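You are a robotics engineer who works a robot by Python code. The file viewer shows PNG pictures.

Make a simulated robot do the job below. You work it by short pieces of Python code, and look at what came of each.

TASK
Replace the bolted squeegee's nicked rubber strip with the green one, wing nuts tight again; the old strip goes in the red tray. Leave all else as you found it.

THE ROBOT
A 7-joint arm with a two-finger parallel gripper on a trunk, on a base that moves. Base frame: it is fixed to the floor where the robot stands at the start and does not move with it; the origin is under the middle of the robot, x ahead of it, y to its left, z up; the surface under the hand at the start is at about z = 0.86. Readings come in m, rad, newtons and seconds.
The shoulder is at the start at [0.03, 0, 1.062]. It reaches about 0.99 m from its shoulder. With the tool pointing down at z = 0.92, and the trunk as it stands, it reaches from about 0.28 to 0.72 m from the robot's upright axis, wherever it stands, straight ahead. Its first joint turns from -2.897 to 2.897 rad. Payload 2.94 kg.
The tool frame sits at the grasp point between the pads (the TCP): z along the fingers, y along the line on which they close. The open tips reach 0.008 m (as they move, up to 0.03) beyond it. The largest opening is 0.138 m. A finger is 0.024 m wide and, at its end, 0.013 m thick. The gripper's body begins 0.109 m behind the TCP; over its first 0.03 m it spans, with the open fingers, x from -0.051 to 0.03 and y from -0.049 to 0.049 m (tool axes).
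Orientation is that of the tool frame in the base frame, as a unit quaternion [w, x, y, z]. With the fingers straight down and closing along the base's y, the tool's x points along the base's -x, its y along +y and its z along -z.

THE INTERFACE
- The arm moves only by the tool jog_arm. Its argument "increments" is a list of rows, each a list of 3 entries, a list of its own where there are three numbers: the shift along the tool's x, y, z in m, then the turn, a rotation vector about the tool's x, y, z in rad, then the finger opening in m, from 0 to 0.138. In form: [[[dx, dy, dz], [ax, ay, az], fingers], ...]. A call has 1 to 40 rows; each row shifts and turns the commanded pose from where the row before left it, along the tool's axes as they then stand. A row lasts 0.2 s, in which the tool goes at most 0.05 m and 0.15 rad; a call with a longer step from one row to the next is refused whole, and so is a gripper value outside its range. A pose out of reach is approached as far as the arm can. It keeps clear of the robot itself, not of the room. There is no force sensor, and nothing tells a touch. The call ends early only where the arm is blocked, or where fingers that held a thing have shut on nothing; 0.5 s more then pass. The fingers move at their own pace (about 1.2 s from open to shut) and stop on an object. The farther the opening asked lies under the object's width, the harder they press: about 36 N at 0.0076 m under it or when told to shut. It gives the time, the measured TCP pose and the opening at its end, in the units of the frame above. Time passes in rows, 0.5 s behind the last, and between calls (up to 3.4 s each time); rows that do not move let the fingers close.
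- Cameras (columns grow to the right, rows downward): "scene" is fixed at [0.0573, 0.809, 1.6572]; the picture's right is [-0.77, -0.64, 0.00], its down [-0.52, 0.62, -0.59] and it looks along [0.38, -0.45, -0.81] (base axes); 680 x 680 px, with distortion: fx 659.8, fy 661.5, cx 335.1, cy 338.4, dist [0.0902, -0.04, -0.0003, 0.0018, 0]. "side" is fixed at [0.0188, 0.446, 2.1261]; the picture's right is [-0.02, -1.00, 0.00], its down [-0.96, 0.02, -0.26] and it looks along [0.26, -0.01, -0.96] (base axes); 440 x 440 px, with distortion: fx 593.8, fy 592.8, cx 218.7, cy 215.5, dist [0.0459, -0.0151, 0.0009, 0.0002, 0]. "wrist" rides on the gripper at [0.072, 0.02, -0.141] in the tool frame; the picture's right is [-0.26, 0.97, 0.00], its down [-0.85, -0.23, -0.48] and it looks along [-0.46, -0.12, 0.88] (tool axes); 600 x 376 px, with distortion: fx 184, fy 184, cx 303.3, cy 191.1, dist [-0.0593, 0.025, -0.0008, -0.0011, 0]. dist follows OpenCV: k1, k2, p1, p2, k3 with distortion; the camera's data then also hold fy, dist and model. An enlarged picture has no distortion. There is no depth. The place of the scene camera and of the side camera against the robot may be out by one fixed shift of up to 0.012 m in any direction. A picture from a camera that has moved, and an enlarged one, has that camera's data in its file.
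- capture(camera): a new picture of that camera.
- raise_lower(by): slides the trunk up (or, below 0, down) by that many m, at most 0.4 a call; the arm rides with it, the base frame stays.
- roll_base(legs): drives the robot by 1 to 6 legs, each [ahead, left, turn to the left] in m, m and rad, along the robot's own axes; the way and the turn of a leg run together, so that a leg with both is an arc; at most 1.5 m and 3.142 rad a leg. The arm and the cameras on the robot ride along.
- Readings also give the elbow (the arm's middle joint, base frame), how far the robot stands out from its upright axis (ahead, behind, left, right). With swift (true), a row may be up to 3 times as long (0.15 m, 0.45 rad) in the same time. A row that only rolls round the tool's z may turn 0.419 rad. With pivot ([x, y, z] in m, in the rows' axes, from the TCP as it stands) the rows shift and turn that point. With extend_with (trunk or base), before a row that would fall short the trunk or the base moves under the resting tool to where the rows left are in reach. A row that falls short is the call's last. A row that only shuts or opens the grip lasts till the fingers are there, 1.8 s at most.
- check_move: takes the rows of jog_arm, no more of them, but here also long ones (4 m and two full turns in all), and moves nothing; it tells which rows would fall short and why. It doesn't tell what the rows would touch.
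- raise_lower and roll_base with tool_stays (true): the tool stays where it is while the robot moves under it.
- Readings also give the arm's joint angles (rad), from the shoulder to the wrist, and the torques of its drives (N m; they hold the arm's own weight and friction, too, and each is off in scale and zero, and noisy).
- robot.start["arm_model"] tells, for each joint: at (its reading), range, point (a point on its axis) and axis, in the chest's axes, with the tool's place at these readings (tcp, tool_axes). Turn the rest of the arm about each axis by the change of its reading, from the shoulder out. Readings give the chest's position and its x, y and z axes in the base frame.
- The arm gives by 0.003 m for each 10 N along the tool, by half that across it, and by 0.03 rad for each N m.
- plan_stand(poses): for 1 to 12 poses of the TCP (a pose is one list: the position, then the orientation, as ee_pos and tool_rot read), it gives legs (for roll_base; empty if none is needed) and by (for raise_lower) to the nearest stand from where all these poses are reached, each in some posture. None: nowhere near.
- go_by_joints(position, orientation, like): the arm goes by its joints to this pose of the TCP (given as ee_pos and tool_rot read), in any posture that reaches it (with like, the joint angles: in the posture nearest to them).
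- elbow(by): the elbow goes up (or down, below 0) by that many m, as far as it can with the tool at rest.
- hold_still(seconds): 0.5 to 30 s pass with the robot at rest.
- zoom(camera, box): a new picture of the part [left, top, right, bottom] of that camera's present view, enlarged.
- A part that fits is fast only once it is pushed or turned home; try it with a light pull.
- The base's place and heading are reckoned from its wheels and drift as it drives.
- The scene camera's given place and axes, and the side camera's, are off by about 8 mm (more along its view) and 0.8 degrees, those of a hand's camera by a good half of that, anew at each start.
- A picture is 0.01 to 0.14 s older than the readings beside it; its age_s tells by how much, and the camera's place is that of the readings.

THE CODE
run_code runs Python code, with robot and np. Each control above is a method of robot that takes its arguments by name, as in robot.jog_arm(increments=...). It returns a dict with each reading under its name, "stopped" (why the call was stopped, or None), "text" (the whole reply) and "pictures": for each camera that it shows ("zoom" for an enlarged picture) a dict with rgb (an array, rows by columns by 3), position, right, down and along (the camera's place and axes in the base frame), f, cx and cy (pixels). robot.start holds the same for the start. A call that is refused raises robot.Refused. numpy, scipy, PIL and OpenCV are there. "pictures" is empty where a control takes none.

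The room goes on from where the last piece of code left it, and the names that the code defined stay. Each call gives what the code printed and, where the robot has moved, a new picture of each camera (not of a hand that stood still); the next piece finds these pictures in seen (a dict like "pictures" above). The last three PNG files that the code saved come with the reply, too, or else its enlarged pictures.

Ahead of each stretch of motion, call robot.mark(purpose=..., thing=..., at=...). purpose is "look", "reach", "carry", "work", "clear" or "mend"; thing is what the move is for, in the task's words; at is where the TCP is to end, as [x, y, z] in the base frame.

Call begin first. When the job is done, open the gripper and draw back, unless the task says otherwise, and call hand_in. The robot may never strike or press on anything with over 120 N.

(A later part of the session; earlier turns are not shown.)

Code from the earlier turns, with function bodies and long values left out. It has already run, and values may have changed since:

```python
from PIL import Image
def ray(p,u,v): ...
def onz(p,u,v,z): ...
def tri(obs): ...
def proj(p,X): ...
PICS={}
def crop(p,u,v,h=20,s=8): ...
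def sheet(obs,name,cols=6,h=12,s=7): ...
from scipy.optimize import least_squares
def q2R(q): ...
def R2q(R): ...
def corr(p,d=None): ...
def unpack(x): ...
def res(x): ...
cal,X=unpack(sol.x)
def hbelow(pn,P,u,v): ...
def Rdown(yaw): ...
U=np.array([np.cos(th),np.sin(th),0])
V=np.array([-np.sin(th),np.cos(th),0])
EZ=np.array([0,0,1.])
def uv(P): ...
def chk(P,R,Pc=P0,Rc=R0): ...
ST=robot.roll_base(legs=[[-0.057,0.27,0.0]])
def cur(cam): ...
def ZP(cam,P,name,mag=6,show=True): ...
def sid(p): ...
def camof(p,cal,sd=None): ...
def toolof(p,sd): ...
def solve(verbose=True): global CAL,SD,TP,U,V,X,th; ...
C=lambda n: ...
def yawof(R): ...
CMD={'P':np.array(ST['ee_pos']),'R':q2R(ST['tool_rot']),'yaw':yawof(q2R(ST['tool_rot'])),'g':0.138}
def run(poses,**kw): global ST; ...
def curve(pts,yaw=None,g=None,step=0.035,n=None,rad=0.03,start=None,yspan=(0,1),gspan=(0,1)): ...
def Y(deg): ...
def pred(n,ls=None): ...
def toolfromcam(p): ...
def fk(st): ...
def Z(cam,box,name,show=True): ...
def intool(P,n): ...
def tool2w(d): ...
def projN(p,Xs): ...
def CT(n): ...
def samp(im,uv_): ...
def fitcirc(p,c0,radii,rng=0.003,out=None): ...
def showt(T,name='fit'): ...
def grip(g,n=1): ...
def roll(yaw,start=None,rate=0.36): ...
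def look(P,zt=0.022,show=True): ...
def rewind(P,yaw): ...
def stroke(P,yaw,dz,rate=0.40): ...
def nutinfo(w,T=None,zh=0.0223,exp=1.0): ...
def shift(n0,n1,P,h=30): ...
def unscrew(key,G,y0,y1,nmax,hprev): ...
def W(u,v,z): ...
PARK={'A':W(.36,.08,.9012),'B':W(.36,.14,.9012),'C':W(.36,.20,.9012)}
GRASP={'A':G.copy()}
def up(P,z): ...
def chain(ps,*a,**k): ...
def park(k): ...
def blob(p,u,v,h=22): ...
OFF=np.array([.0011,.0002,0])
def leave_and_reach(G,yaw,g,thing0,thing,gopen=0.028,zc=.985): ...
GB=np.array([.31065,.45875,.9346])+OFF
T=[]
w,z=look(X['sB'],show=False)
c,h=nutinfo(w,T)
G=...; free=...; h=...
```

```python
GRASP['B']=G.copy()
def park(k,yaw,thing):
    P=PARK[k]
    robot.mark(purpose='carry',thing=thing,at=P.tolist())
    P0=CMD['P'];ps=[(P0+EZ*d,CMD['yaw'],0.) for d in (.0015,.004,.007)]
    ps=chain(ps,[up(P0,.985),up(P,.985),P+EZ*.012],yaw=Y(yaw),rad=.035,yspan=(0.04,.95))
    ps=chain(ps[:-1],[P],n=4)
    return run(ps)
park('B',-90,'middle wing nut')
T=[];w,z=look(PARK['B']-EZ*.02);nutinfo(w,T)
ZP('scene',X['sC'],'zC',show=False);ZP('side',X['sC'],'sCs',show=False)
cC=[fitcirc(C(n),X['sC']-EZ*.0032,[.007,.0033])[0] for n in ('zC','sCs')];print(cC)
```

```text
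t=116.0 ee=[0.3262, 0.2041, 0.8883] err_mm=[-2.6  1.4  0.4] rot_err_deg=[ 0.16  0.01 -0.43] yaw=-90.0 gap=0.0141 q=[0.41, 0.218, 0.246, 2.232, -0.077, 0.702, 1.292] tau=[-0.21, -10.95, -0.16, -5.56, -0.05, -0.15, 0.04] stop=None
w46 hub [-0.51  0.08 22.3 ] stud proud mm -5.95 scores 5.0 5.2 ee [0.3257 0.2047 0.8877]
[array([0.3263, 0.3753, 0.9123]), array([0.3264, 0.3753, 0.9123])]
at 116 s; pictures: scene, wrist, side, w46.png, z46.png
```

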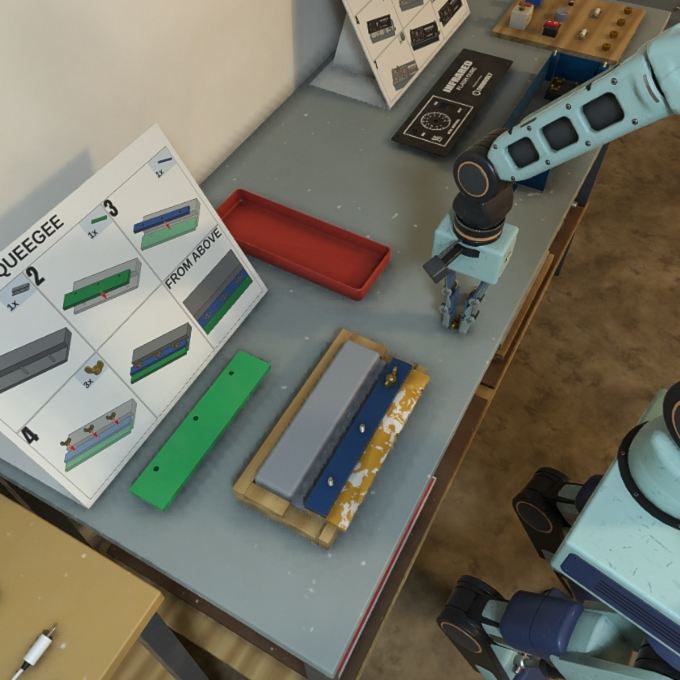

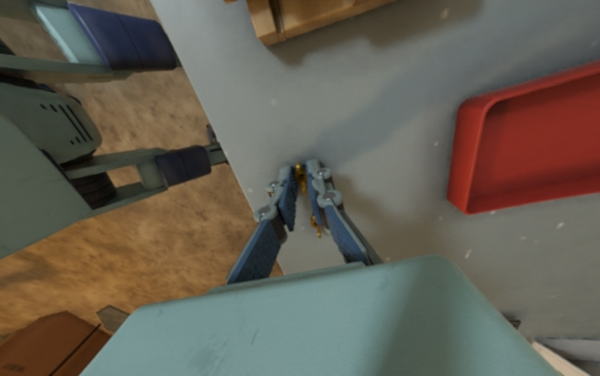

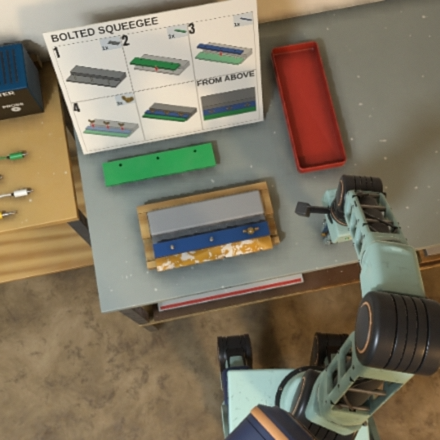

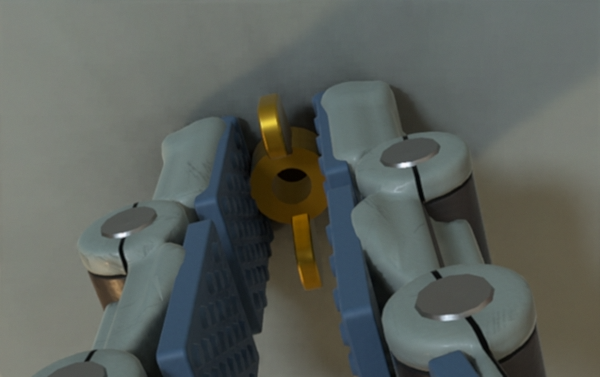

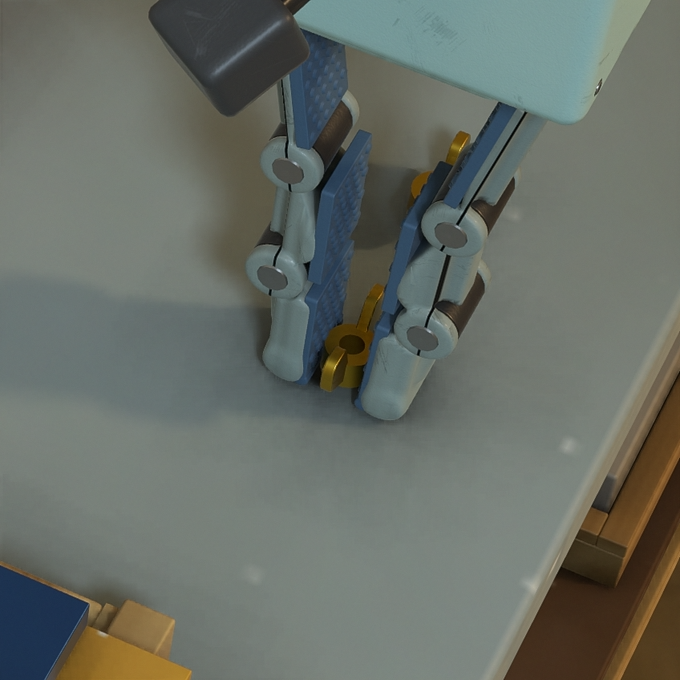

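```python
GC=up(np.mean(cC,0),.9346)+np.array([.0013,0,0])
assert leave_and_reach(GC,Y(-90),0.028,'middle wing nut','right wing nut')
T=[];w,z=look(X['sC'],show=False);c,h=nutinfo(w,T)
assert np.hypot(c[0],c[1])<.002
G=CMD['P']+tool2w([c[0]*.7,(c[1]-.0003)*.7,0]);GC0=G.copy()
robot.mark(purpose='work',thing='right wing nut',at=(G+EZ*.005).tolist())
assert stroke(G,Y(205),0.0012,rate=.36)
w,z=look(X['sC'],show=False);c,h=nutinfo(w,T)
print(ST['elbow'],ST["joints allow a turn about the tool's z of"])
assert 1.7<h<2.6
G,h,free=unscrew('sC',G,-155,205,3,h)
if not free:
    G,h,free=unscrew('sC',G,-155,-35,1,h)
```

```text
t=116.6 ee=[0.3257, 0.2039, 0.8895] err_mm=[-3.1  1.2  1.6] rot_err_deg=[ 0.18 -0.15 -0.43] yaw=-90.0 gap=0.0282 q=[0.408, 0.215, 0.246, 2.232, -0.079, 0.7, 1.295] tau=[0.29, -10.28, 0.27, -5.57, 0.1, 0.07, -0.08] stop=None
t=119.5 ee=[0.3251, 0.377, 0.9354] err_mm=[-2.6  1.7  0.8] rot_err_deg=[ 0.18 -0.15 -0.43] yaw=-90.0 gap=0.0282 q=[0.119, 0.159, 0.445, 2.15, -0.089, 0.848, 1.782] tau=[-0.44, -9.42, -0.1, -5.25, 0.02, -0.14, -0.01] stop=None
w47 hub [-0.39  0.45 22.3 ] stud proud mm 2.95 scores 6.8 5.5 ee [0.3263 0.3767 0.9355]
t=124.3 ee=[0.3249, 0.377, 0.9357] err_mm=[-2.9  2.  -0.1] rot_err_deg=[-0.22 -0.07 -0.24] yaw=205.0 gap=0.014 q=[0.883, 0.539, 1.438, 2.149, -0.644, 1.021, -2.845] tau=[1.56, -9.68, 3.99, -7.77, -0.74, 0.34, -0.02] stop=None
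w48 hub [-0.47  0.17 22.3 ] stud proud mm 2.2 scores 6.4 6.0 ee [0.326  0.3755 0.9362]
[0.1204, 0.1433, 1.3678] [6.283, -0.524]
t=128.9 ee=[0.3254, 0.3753, 0.9353] err_mm=[-2.4  0.3 -0.3] rot_err_deg=[ 0.18 -0.18 -0.39] yaw=-155.0 gap=0.0441 q=[0.024, 0.148, 0.342, 2.154, -0.066, 0.845, 2.892] tau=[-0.27, -11.03, 0.2, -6.9, 0.19, -0.25, 0.02] stop=None
w49 hub [ 0.21 -0.56 22.3 ] stud proud mm 2.25 scores 7.1 5.1 ee [0.3251 0.3743 0.9353]
t=134.2 ee=[0.3267, 0.3761, 0.9361] err_mm=[-0.9  0.6 -2. ] rot_err_deg=[-0.14  0.07 -0.02] yaw=205.0 gap=0.014 q=[0.894, 0.571, 1.464, 2.147, -0.672, 1.04, -2.817] tau=[-0.3, -10.45, 5.11, -7.68, -0.24, -0.11, 0.08] stop=None
w50 hub [-0.54  0.17 22.3 ] stud proud mm 1.5 scores 6.4 5.5 ee [0.3255 0.3774 0.9365]
t=139.0 ee=[0.3266, 0.3756, 0.9358] err_mm=[-1.   0.1 -0.8] rot_err_deg=[ 0.25 -0.04 -0.71] yaw=-155.0 gap=0.044 q=[0.038, 0.15, 0.353, 2.152, -0.065, 0.846, 2.896] tau=[-0.32, -11.37, 0.18, -7.7, -0.03, 0.01, -0.02] stop=None
w51 hub [-0.3  -0.13 22.3 ] stud proud mm 1.2 scores 7.2 5.5 ee [0.326  0.3754 0.9358]
t=144.4 ee=[0.3255, 0.3751, 0.9381] err_mm=[-1.9 -0.5 -1. ] rot_err_deg=[-0.21  0.29 -0.13] yaw=205.0 gap=0.0142 q=[0.897, 0.578, 1.473, 2.149, -0.677, 1.047, -2.812] tau=[0.35, -9.83, 5.91, -8.07, -0.05, -0.16, -0.08] stop=None
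w52 hub [ 0.21  0.13 22.3 ] stud proud mm 0.5 scores 6.6 6.3 ee [0.3263 0.3752 0.9382]
t=149.0 ee=[0.3257, 0.3753, 0.9376] err_mm=[-1.7 -0.3  0. ] rot_err_deg=[ 0.03 -0.11 -0.6 ] yaw=-155.0 gap=0.0438 q=[0.033, 0.148, 0.353, 2.15, -0.07, 0.852, 2.902] tau=[0.49, -11.09, 0.04, -7.82, -0.01, 0.04, 0.03] stop=None
w53 hub [-0.34  0.28 22.3 ] stud proud mm 0.5 scores 7.2 5.8 ee [0.3274 0.3766 0.9372]
t=154.5 ee=[0.325, 0.3753, 0.9385] err_mm=[-2.2 -0.3 -1.6] rot_err_deg=[-0.11 -0.03 -0.39] yaw=205.0 gap=0.0139 q=[0.902, 0.592, 1.487, 2.149, -0.693, 1.058, -2.791] tau=[0.36, -10.26, 5.57, -8.0, -0.07, 0.01, 0.03] stop=None
w54 hub [-0.3   0.11 22.3 ] stud proud mm -0.55 scores 6.9 6.8 ee [0.325  0.3757 0.9378]
free False
t=159.1 ee=[0.3254, 0.3765, 0.9372] err_mm=[-1.8  0.9 -1.4] rot_err_deg=[ 0.    0.   -0.39] yaw=-155.0 gap=0.044 q=[0.054, 0.148, 0.377, 2.15, -0.073, 0.855, 2.902] tau=[0.14, -12.01, 0.2, -7.29, 0.07, -0.04, -0.01] stop=None
w55 hub [-0.51  0.41 22.3 ] stud proud mm -0.55 scores 7.3 6.6 ee [0.325  0.376  0.9376]
t=162.0 ee=[0.3259, 0.3768, 0.9408] err_mm=[-1.1  1.4 -0.3] rot_err_deg=[ 0.06 -0.25 -0.12] yaw=-35.0 gap=0.0144 q=[0.311, 0.162, 0.653, 2.149, -0.129, 0.864, 0.859] tau=[-0.24, -10.8, 0.68, -7.87, -0.06, 0.09, -0.04] stop=None
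w56 hub [-0.49  0.09 22.3 ] stud proud mm -3.1 scores 6.0 5.8 ee [0.3256 0.3751 0.9412]
free True
at 162 s; pictures: scene, wrist, side, w56.png, z56.png, fit.png
```

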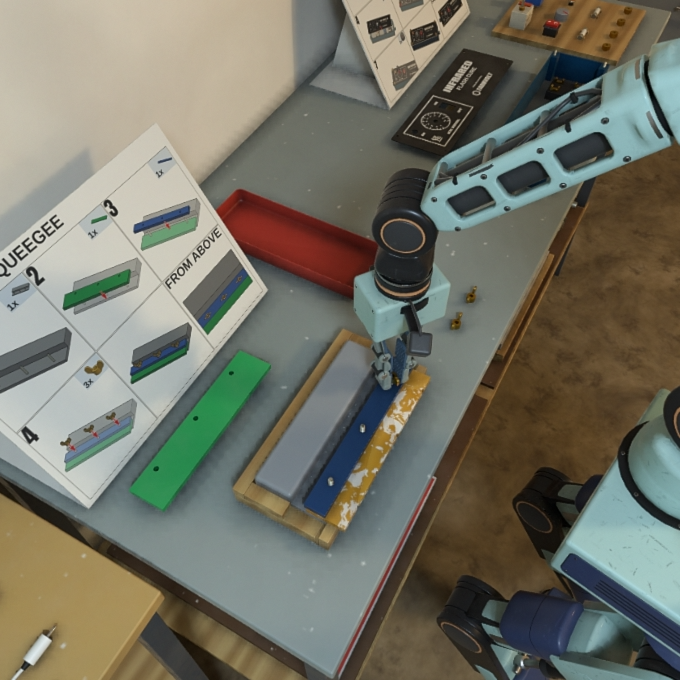

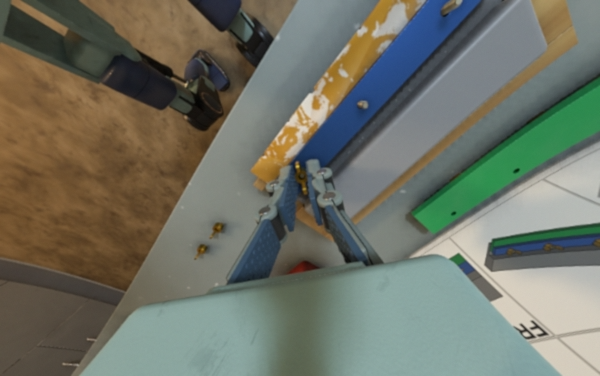

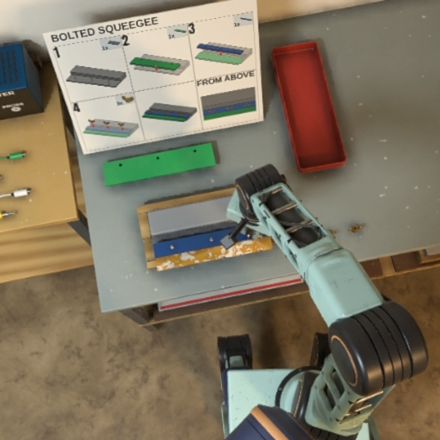

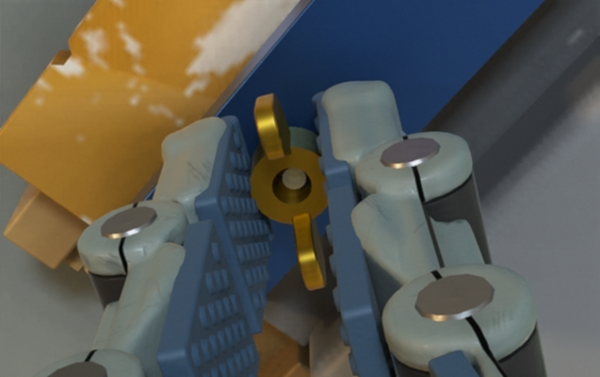

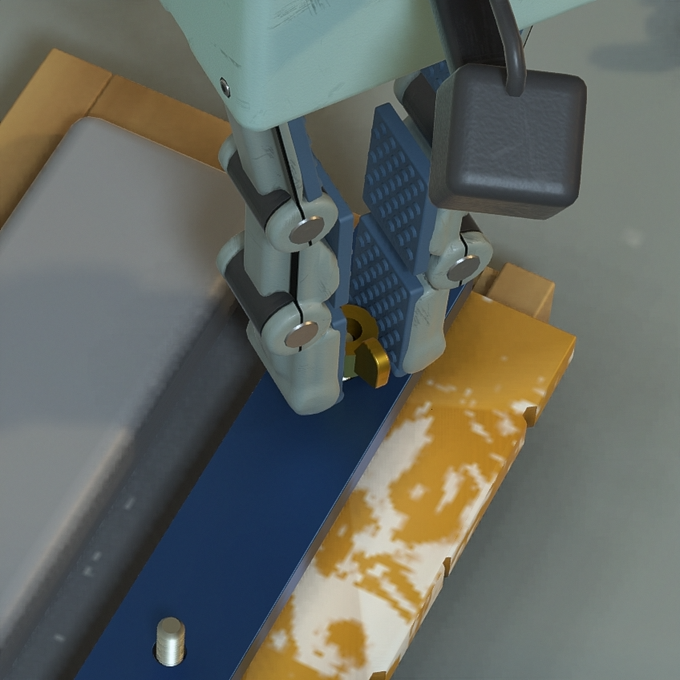

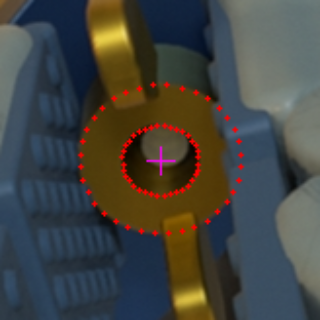

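```python
GRASP['C']=G.copy()
park('C',-90,'right wing nut')
T=[];w,z=look(PARK['C']-EZ*.02,show=False);nutinfo(w,T)
def studs(tag,T=None,cams=('scene','side')):
    out={}
    for k in 'ABC':
        cs=[]
        for cam in cams:
            ZP(cam,X['s'+k],f'{tag}{k}{cam}',show=False);cs.append(fitcirc(C(f'{tag}{k}{cam}'),X['s'+k],[.002],rng=.0015,out=T if cam=='scene' else None)[0])
        print(k,[uv(c) for c in cs]);out[k]=cs[0]
    return out
SS=studs('a',T);showt(T)
Image.fromarray(PICS[z]['rgb']).save('z.png')
Image.fromarray(PICS['aAscene']['rgb']).save('a.png')
```

```text
t=165.4 ee=[0.3154, 0.2626, 0.8872] err_mm=[-2.5  0.9 -0.7] rot_err_deg=[-0.09  0.07 -0.5 ] yaw=-90.0 gap=0.0144 q=[0.412, 0.192, 0.426, 2.285, -0.126, 0.689, 1.508] tau=[0.14, -9.62, 0.09, -5.53, -0.02, -0.21, -0.03] stop=None
w57 hub [-0.51  0.06 22.3 ] stud proud mm -5.95 scores 5.0 4.9 ee [0.3154 0.2619 0.8896]
A [array([0.3878, 0.4807, 0.9155]), array([0.3878, 0.4806, 0.9155])]
B [array([0.3878, 0.3955, 0.9155]), array([0.388 , 0.3954, 0.9155])]
C [array([0.3878, 0.3104, 0.9155]), array([0.3882, 0.3102, 0.9155])]
at 165 s; pictures: scene, wrist, side, fit.png, z.png, a.png
```

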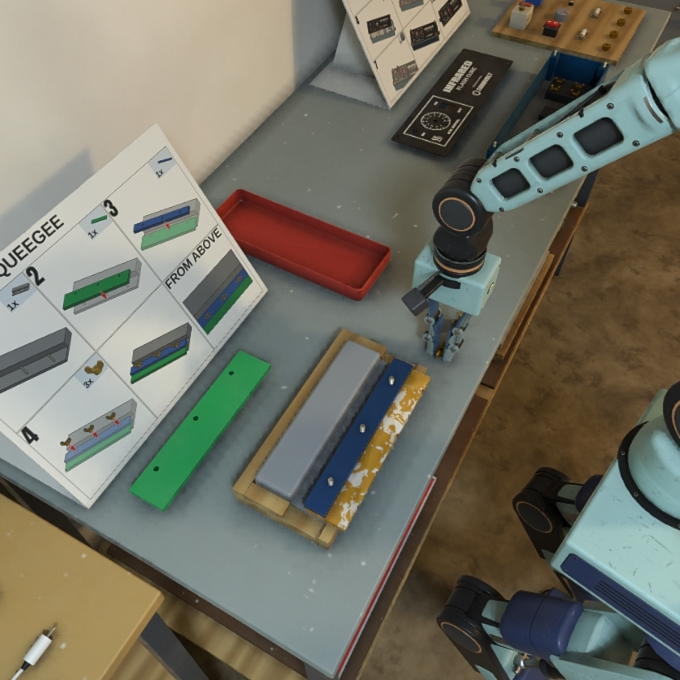

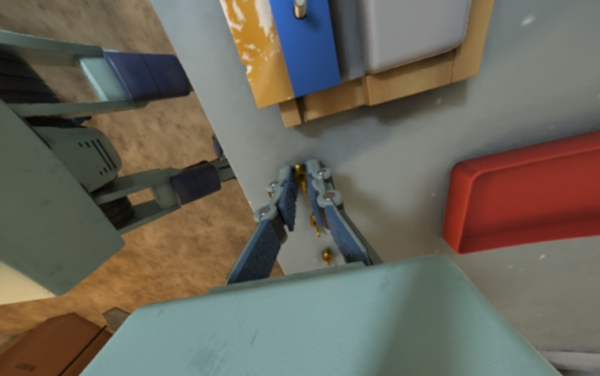

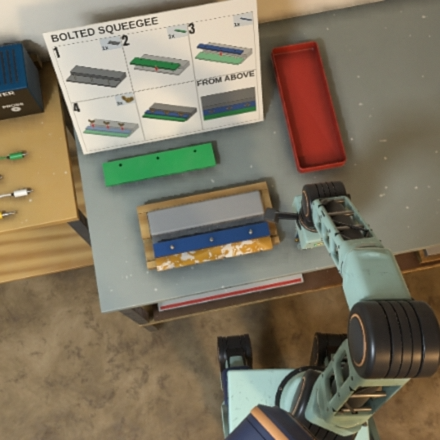

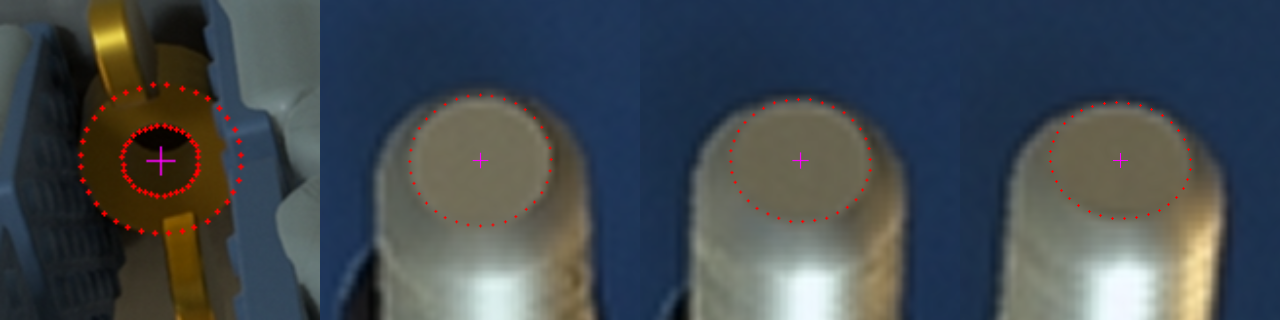

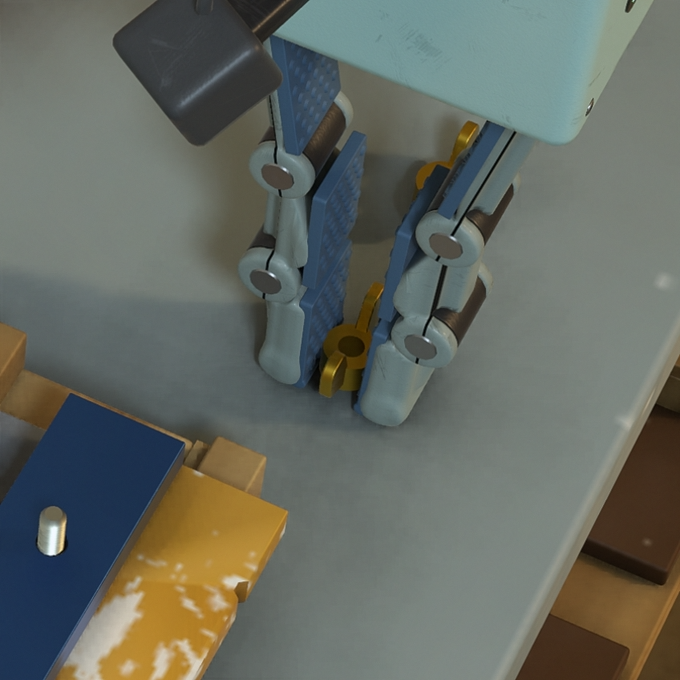

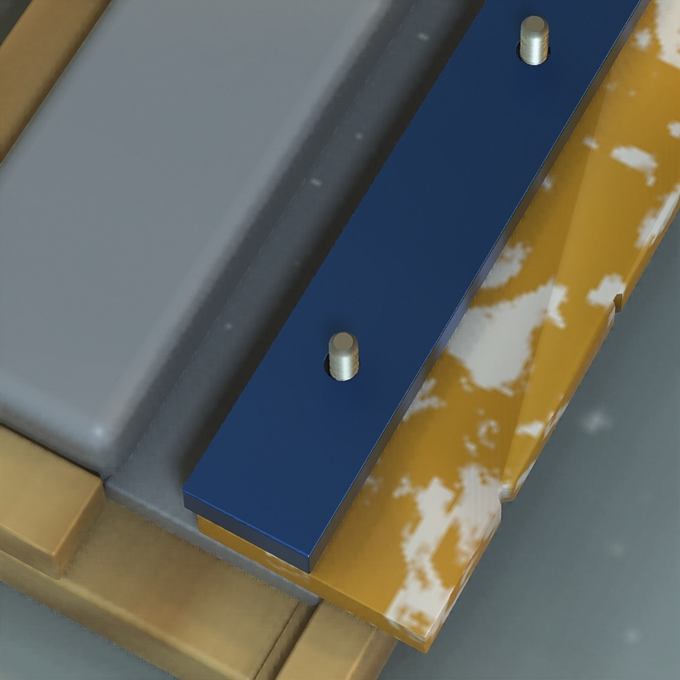

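```python
print('handle foot',uv(onz(C('aAscene'),108,476,.8855)),uv(onz(C('z8'),277,243,.8855)),uv(onz(C('z8'),277,262,.8855)))
GBAR=up(SS['B'],.9251)+np.array([.0013,-.0001,0])
robot.mark(purpose='clear',thing='right wing nut',at=(CMD['P']+EZ*.03).tolist())
P=CMD['P'].copy();assert run([(P,CMD['yaw'],.028)])
robot.mark(purpose='reach',thing='blue clamp bar of the squeegee',at=GBAR.tolist())
run(curve([up(P,.98),up(GBAR,.98),GBAR+EZ*.0115],yaw=Y(-89.7),g=.036,rad=.035,gspan=(.1,.8)))
T=[];w,z=look(X['sB'])
def toolstuds(T=None,keys='ABC',tag='t'):
    o={}
    for k in keys:
        ZP('wrist',SS[k],tag+k,show=False);g=CMD['R'].T@(SS[k]-(CMD['P']-[.0013,0,0]))
        o[k]=fitcirc(CT(tag+k),g,[.002],rng=.002,out=T)[0];print(k,(o[k]*1e3).round(2),'pred',(g*1e3).round(2))
    return o
ts=toolstuds(T);showt(T)
```

```text
handle foot [0.4234 0.5191 0.8855] [0.424  0.2717 0.8855] [0.4216 0.2765 0.8855]
t=166.0 ee=[0.3149, 0.2625, 0.8886] err_mm=[-3.   0.8  0.7] rot_err_deg=[-0.09  0.07 -0.5 ] yaw=-90.0 gap=0.0282 q=[0.414, 0.188, 0.426, 2.285, -0.124, 0.688, 1.504] tau=[-0.04, -9.75, 0.27, -5.44, -0.2, -0.05, 0.04] stop=None
t=168.9 ee=[0.3096, 0.4601, 0.9362] err_mm=[-1.6  1.1 -0.4] rot_err_deg=[-0.07 -0.09 -0.41] yaw=-89.7 gap=0.0347 q=[0.117, 0.241, 0.703, 2.091, -0.201, 0.874, 2.1] tau=[0.64, -11.87, 1.6, -7.29, 0.05, -0.09, -0.06] stop=None
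A [85.39 -0.42 21.1 ] pred [85.29  0.44 21.1 ]
B [-0.81 -0.22 21.1 ] pred [ 0.1   0.02 21.1 ]
C [-82.98  -0.81  21.09] pred [-85.08  -0.41  21.09]
at 169 s; pictures: scene, wrist, side, w58.png, z58.png, fit.png
```

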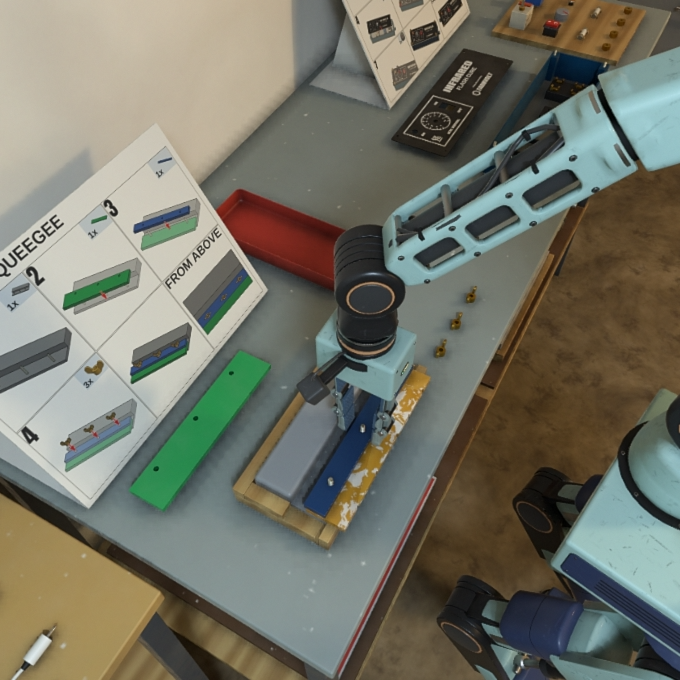

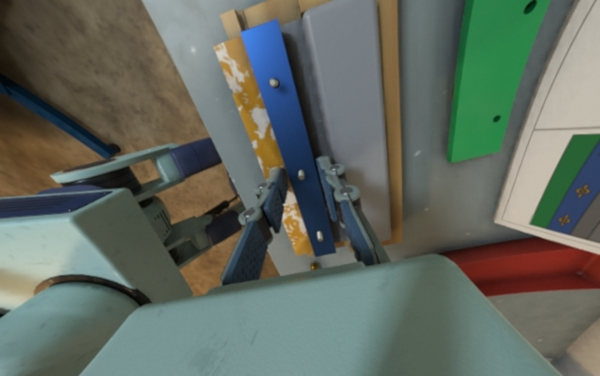

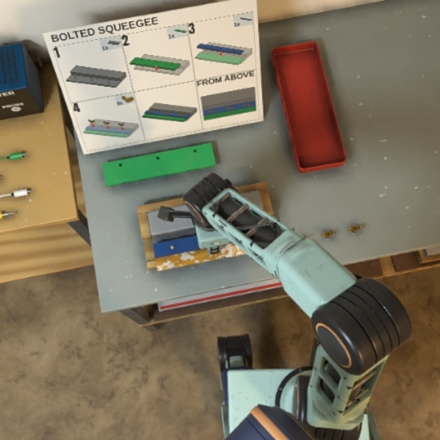

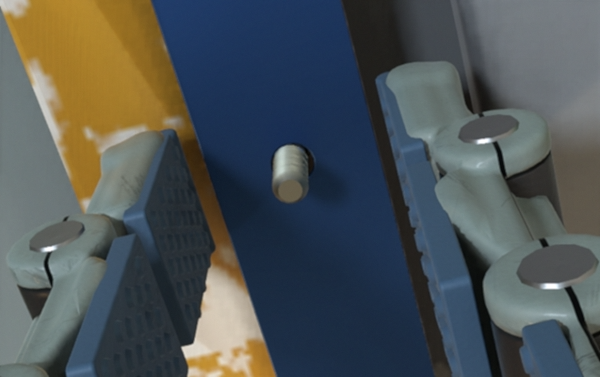

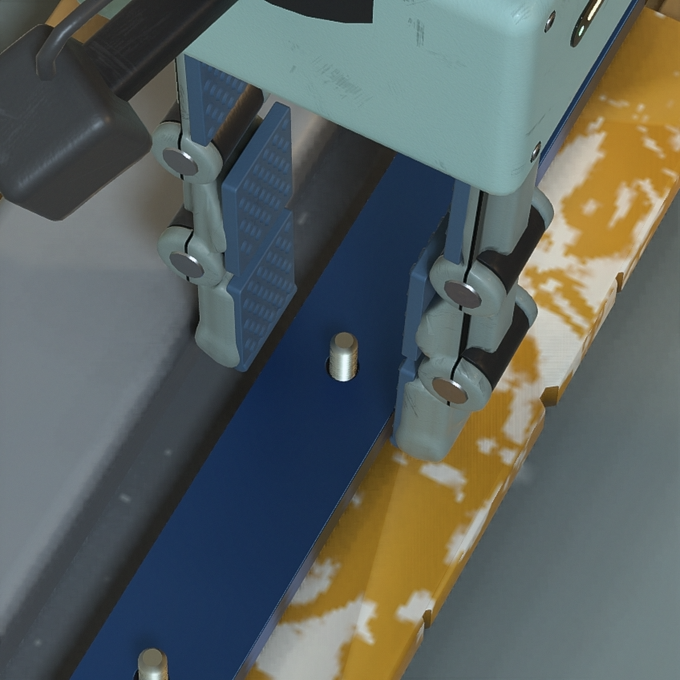

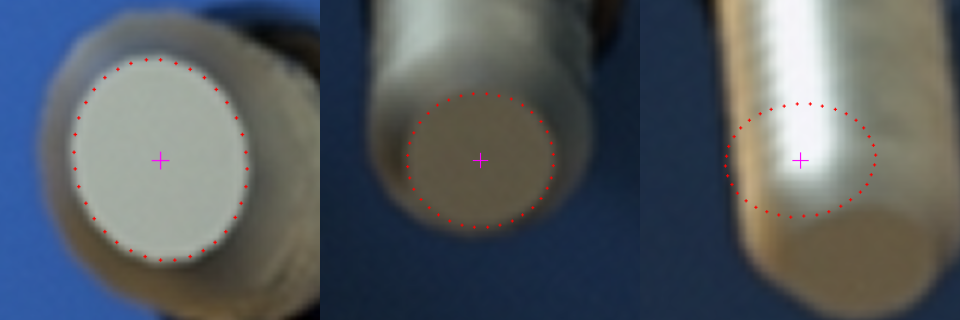

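```python
def toolstuds(T=None,keys='ABC',tag='t',dz=-.002):
    o={}
    for k in keys:
        ZP('wrist',SS[k],tag+k,show=False);g=CMD['R'].T@(SS[k]-(CMD['P']-[.0013,0,0]))+[0,0,dz]
        o[k]=fitcirc(CT(tag+k),g,[.002],rng=.0016,out=T)[0];print(k,(o[k]*1e3).round(2),'pred',(g*1e3).round(2))
    return o
T=[];ts=toolstuds(T,tag='u')
dyaw=-(ts['A'][1]-ts['B'][1])/.085;print(np.degrees(dyaw))
GBAR=GBAR+tool2w([0,-.0001,0])
ps=curve([GBAR],yaw=CMD['yaw']+dyaw,n=4);ps+=[(ps[-1][0],ps[-1][1],0.)]
run(ps)
YBAR=CMD['yaw']
tb=toolstuds(T,tag='bar');showt(T)
w,z=look(X['sB'])
```

```text
A [85.23 -0.17 19.1 ] pred [85.29  0.44 19.1 ]
B [ 0.06  0.03 19.1 ] pred [ 0.1   0.02 19.1 ]
C [-85.11   0.15  19.09] pred [-85.08  -0.41  19.09]
0.13404220851515752
t=170.2 ee=[0.3086, 0.4593, 0.9254] err_mm=[-2.6  0.3  0.3] rot_err_deg=[ 0.06  0.25 -0.61] yaw=-89.6 gap=0.0299 q=[0.105, 0.26, 0.693, 2.098, -0.218, 0.857, 2.114] tau=[-0.12, -9.77, 0.88, -6.72, -0.24, -0.69, 0.04] stop=None
A [85.12  1.07  7.6 ] pred [85.29  0.74  7.6 ]
B [1.37 1.13 7.6 ] pred [0.1  0.12 7.6 ]
C [-84.08  -2.28   7.59] pred [-85.08  -0.5    7.59]
at 170 s; pictures: scene, wrist, side, fit.png, w59.png, z59.png
```

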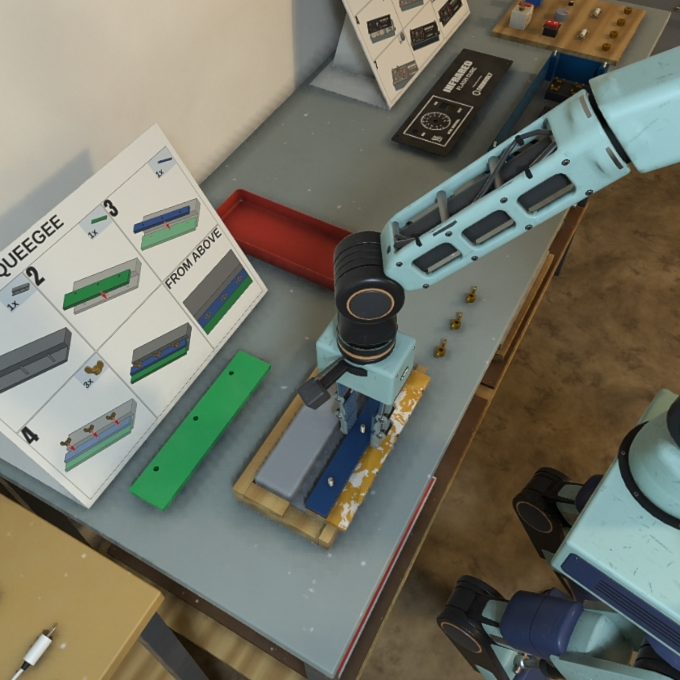

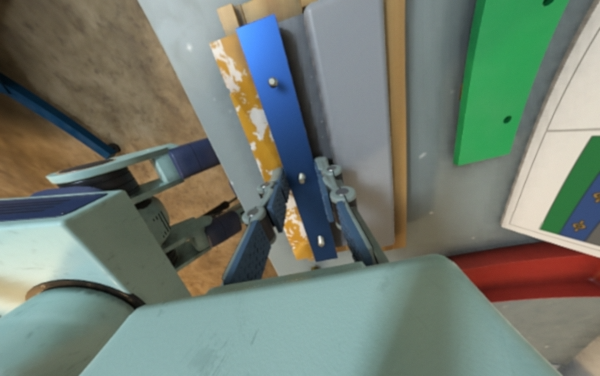

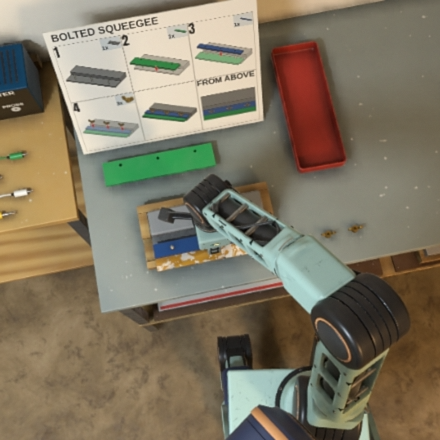

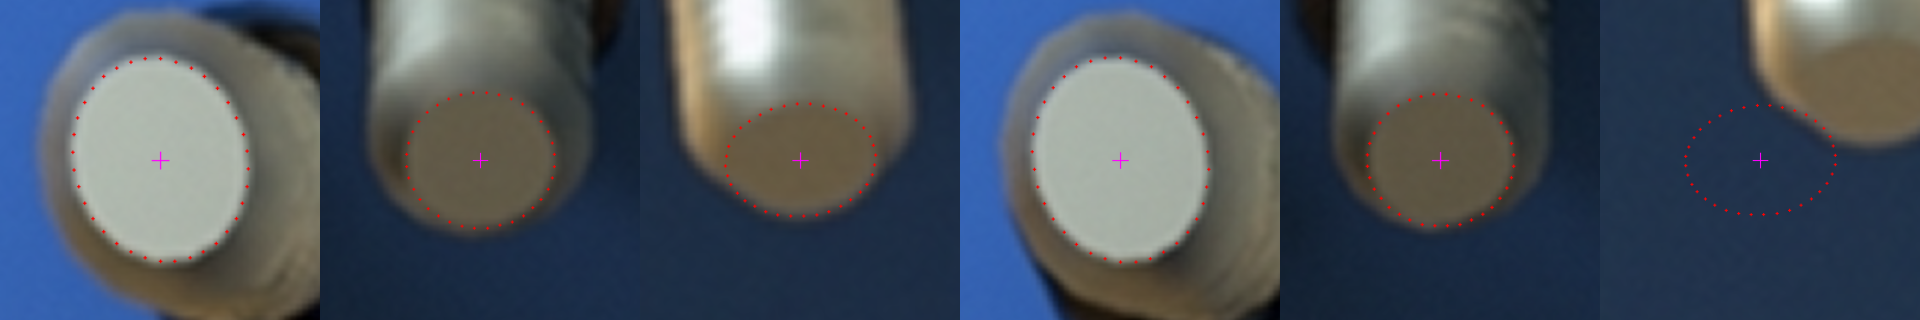

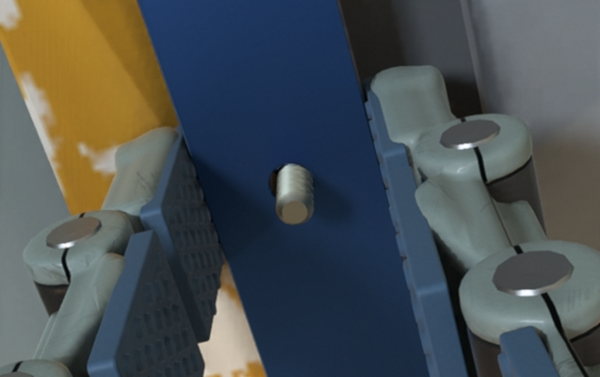

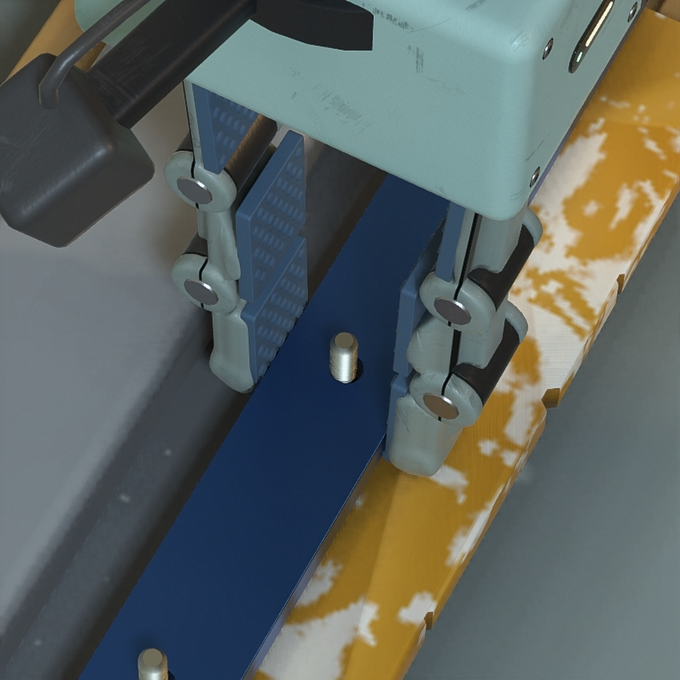

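```python
PARK['bar']=W(.435,.085,.8578+.0313)
robot.mark(purpose='carry',thing='blue clamp bar of the squeegee',at=PARK['bar'].tolist())
run(curve([GBAR+EZ*.008],n=4))
T=[];tb=toolstuds(T,tag='bar2');
w,z=look(X['sB']);ZP('scene',X['sA'],'zz')
print(shift('aAscene','zz',X['o2']+U*.005-V*.005,25))
```

```text
t=171.5 ee=[0.31, 0.461, 0.9327] err_mm=[-1.2  2.  -0.4] rot_err_deg=[ 0.02 -0.16 -0.45] yaw=-89.6 gap=0.0299 q=[0.108, 0.244, 0.696, 2.096, -0.206, 0.866, 2.105] tau=[0.27, -12.75, 1.45, -8.41, 0.08, 0.07, -0.06] stop=None
A [84.85  0.34 15.6 ] pred [85.29  0.74 15.6 ]
B [-0.07  0.4  15.6 ] pred [ 0.1   0.12 15.6 ]
C [-85.2    0.45  15.59] pred [-85.08  -0.5   15.59]
(np.float64(-0.5), np.float64(0.75), 1.0)
at 171 s; pictures: scene, wrist, side, w60.png, z60.png, zz.png
```

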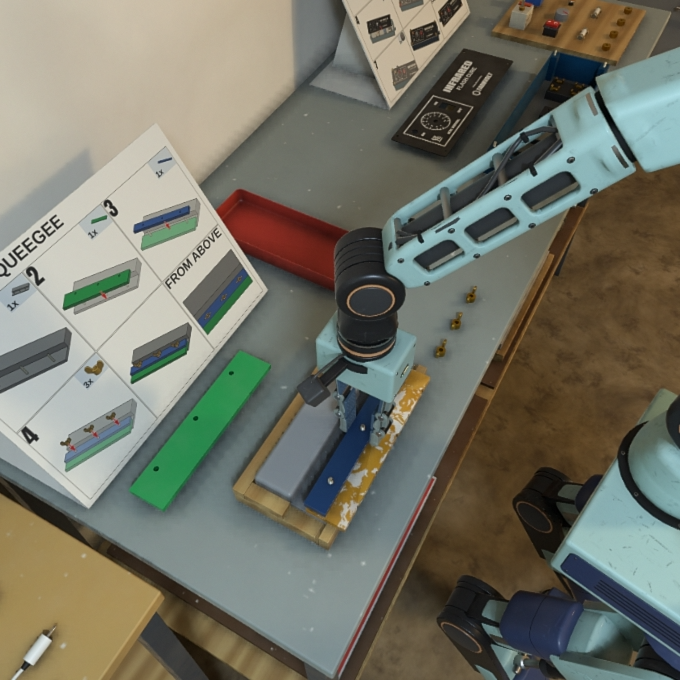

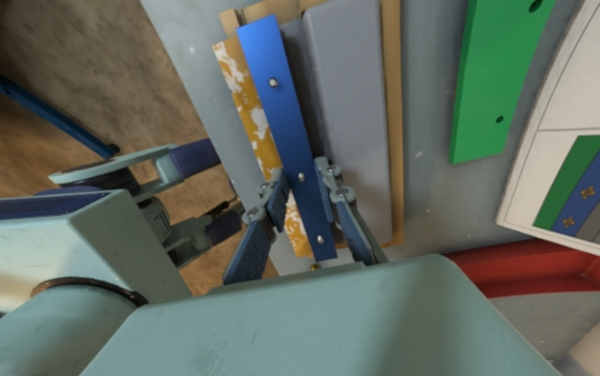

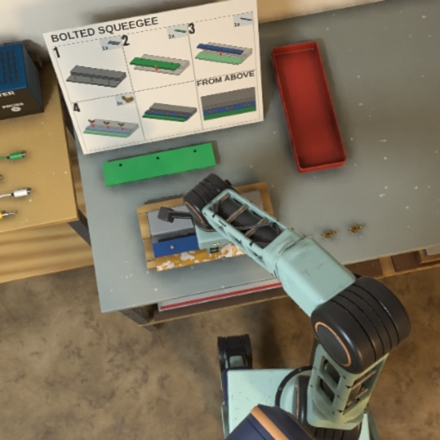

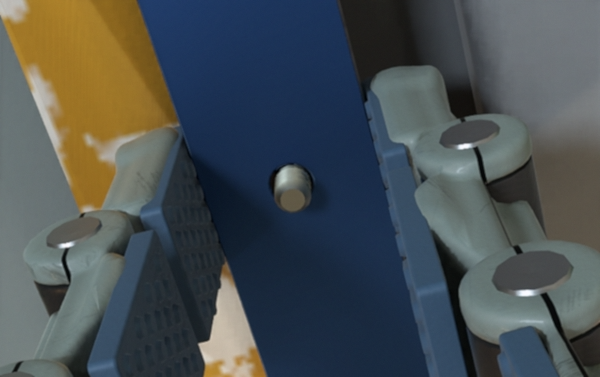

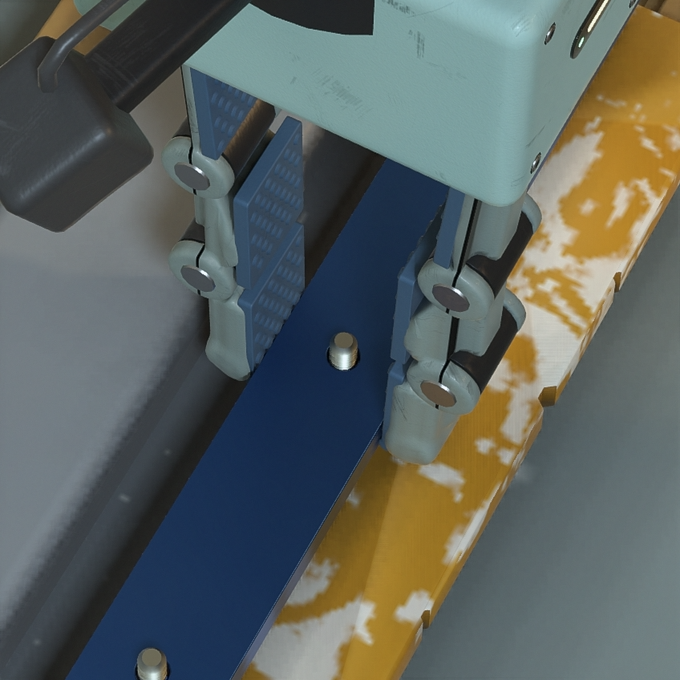

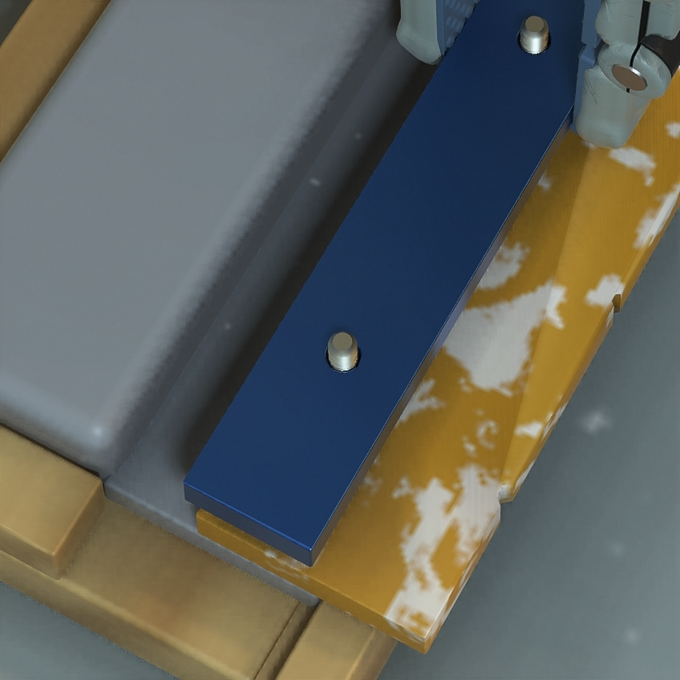

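```python
run(curve([up(GBAR,.952)],n=4))
def holes_tool(zt,y=0.,r=.0035,T=None,tag='h',rng=.002):
    o={}
    for k,x in zip('ABC',(.0851,0,-.0851)):
        g=np.array([x,y,zt]);ZP('wrist',CMD['P']+CMD['R']@g,tag+k,show=False)
        o[k]=fitcirc(CT(tag+k),g,[r],rng=rng,out=T)[0]
    # depth and pitch from the known spacing
    cam=CT(tag+'A')['position'];d={k:o[k]-cam for k in o}
    def f(s):
        P=[cam+d[k]*s[i] for i,k in enumerate('ABC')];m=(P[0]+P[2])/2-P[1]
        return [m[0],m[2],np.linalg.norm(P[0]-P[2])-.1703]
    s=least_squares(f,np.ones(3)).x;P={k:cam+d[k]*s[i] for i,k in enumerate('ABC')}
    for k in o: print('tool hole',k,(o[k]*1e3).round(2),'3D',(P[k]*1e3).round(2))
    return o,P
def holes_world(z,r=.0035,T=None,tag='hw',cams=('scene',),keys='ABC'):
    o={}
    for k in keys:
        for cam in cams:
            ZP(cam,X['s'+k],tag+k+cam,show=False);c,s=fitcirc(C(tag+k+cam),up(SS[k],z),[r],rng=.003,out=T)
            print('world hole',k,cam,(uv(c-SS[k])*1e3).round(2),round(s,1));o[k,cam]=c
    return o
T=[];BARREF=holes_tool(.0215,T=T,tag='barref');BARW=holes_world(.9283,T=T,tag='barw',keys='AB');showt(T)
PARK['bar'][2]=.8895
P=PARK['bar']
ps=curve([up(GBAR,.975),up(P,.975),P+EZ*.012],rad=.03,step=.03);ps=chain(ps[:-1],[P],n=4)
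run(ps)
w,z=look(P-EZ*.02)
```

```text
t=172.7 ee=[0.3087, 0.4598, 0.9515] err_mm=[-2.5  0.8 -0.5] rot_err_deg=[ 0.02 -0.16 -0.45] yaw=-89.6 gap=0.0299 q=[0.122, 0.206, 0.703, 2.072, -0.168, 0.916, 2.07] tau=[-0.2, -11.33, 1.17, -8.57, 0.0, 0.05, 0.01] stop=None
tool hole A [84.73  0.12 21.5 ] 3D [84.84 -0.06 22.96]
tool hole B [ 0.23  0.31 21.5 ] 3D [-0.31  0.16 22.76]
tool hole C [-84.47   0.44  21.5 ] 3D [-85.46   0.31  22.56]
world hole A scene [-0.22 -0.02 12.8 ] 6.6
world hole B scene [-0.28  0.05 12.8 ] 6.7
t=177.1 ee=[0.4088, 0.1613, 0.8891] err_mm=[-3.7 -0.9 -0.4] rot_err_deg=[ 0.02 -0.16 -0.45] yaw=-89.6 gap=0.0299 q=[0.564, 0.431, 0.391, 1.934, -0.22, 0.819, 1.342] tau=[-0.33, -14.89, 1.83, -6.24, 0.38, 0.07, 0.01] stop=None
at 177 s; pictures: scene, wrist, side, fit.png, w61.png, z61.png
```

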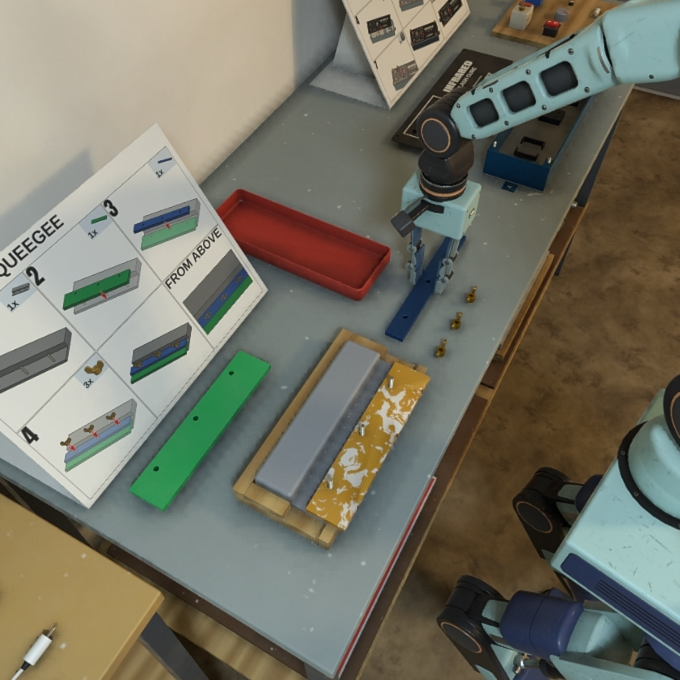

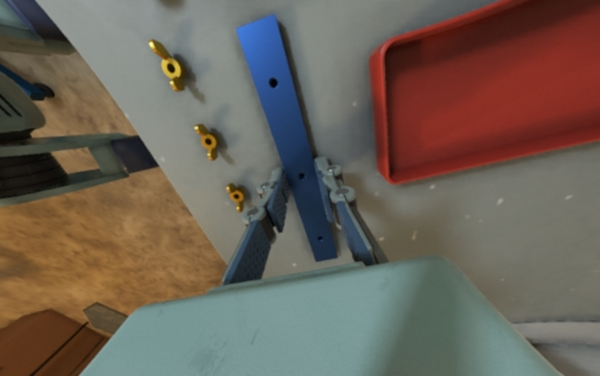

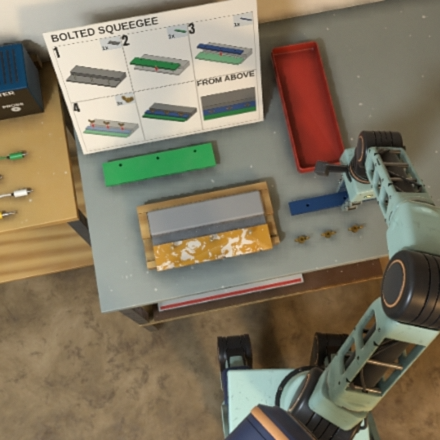

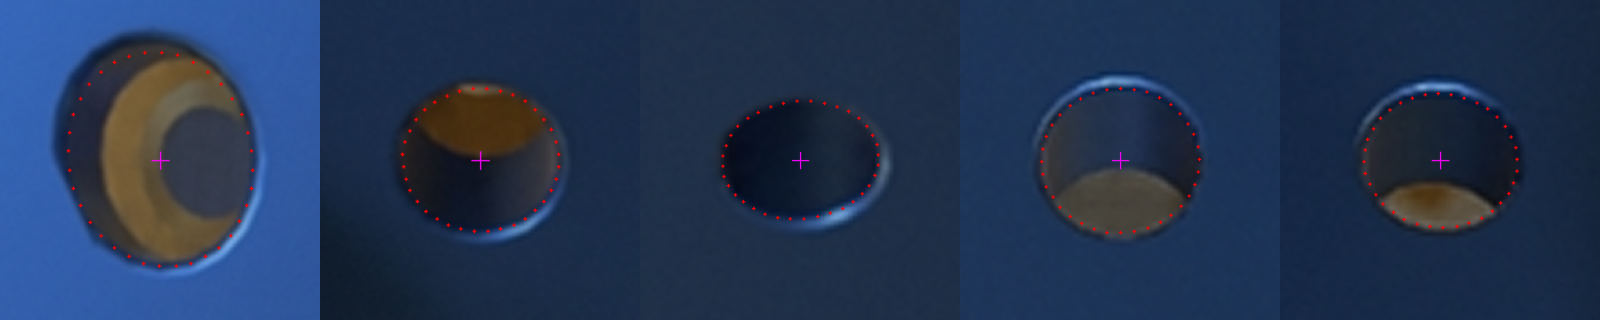

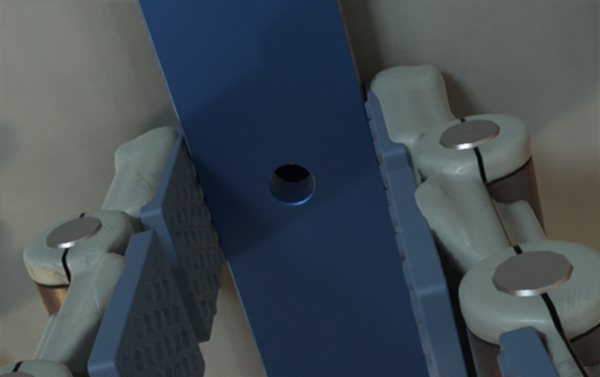

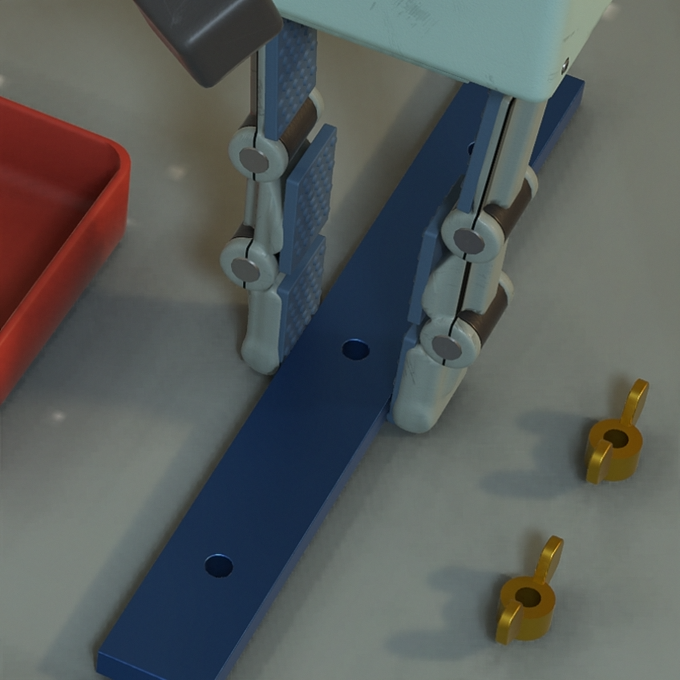

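```python
def onx(p,u,v,x):
    o,d=ray(p,u,v);return o+d*(x-o[0])/d[0]
pts=[]
for n,u,v,g in [('w22',410,152,14),('w61',469,134,30),('w58',488,128,34.7),('w25',521,120,44),('w4',285,123,138)]:
    q=onx(CT(n),u,v,.0125)*1e3;print(g,q.round(1));pts.append((g,q[2]))
cf=np.polyfit(*np.array(pts).T,2);print('pin z at 54, 62',np.polyval(cf,[54,62]))
GOLD=up(GBAR-U*.015,.9185)
robot.mark(purpose='clear',thing='blue clamp bar of the squeegee',at=(CMD['P']+EZ*.03).tolist())
P=CMD['P'].copy();assert run([(P,CMD['yaw'],.042)])
robot.mark(purpose='reach',thing='nicked rubber strip',at=GOLD.tolist())
run(curve([up(P,.975),up(GOLD,.975),GOLD+EZ*.0185],g=.062,rad=.035,gspan=(.15,.8)))
T=[];w,z=look(X['sB']-U*.015);ts=toolstuds(T,tag='u');showt(T)
```

```text
14 [12.5 20.7 -6.4]
30 [12.5 29.2 -5.3]
34.7 [12.5 31.9 -4.9]
44 [12.5 36.5 -4.9]
138 [ 12.5  83.9 -26.9]
pin z at 54, 62 [-5.3677 -6.0261]
t=177.9 ee=[0.4088, 0.1615, 0.8892] err_mm=[-3.7 -0.7 -0.3] rot_err_deg=[ 0.02 -0.16 -0.45] yaw=-89.6 gap=0.0415 q=[0.564, 0.431, 0.391, 1.932, -0.22, 0.819, 1.342] tau=[0.04, -14.97, 1.22, -6.05, 0.01, -0.04, 0.01] stop=None
t=181.6 ee=[0.295, 0.457, 0.9369] err_mm=[-1.4  0.7 -0.1] rot_err_deg=[ 0.02 -0.16 -0.61] yaw=-89.6 gap=0.0614 q=[0.159, 0.199, 0.75, 2.14, -0.18, 0.86, 2.098] tau=[0.28, -11.03, 0.95, -7.22, 0.08, -0.08, -0.06] stop=None
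A [85.67 15.83 19.5 ] pred [85.17 15.74 19.5 ]
B [ 0.8  16.16 19.5 ] pred [-0.02 15.12 19.5 ]
C [-83.64  16.2   19.49] pred [-85.19  14.49  19.49]
at 182 s; pictures: scene, wrist, side, w62.png, z62.png, fit.png
```

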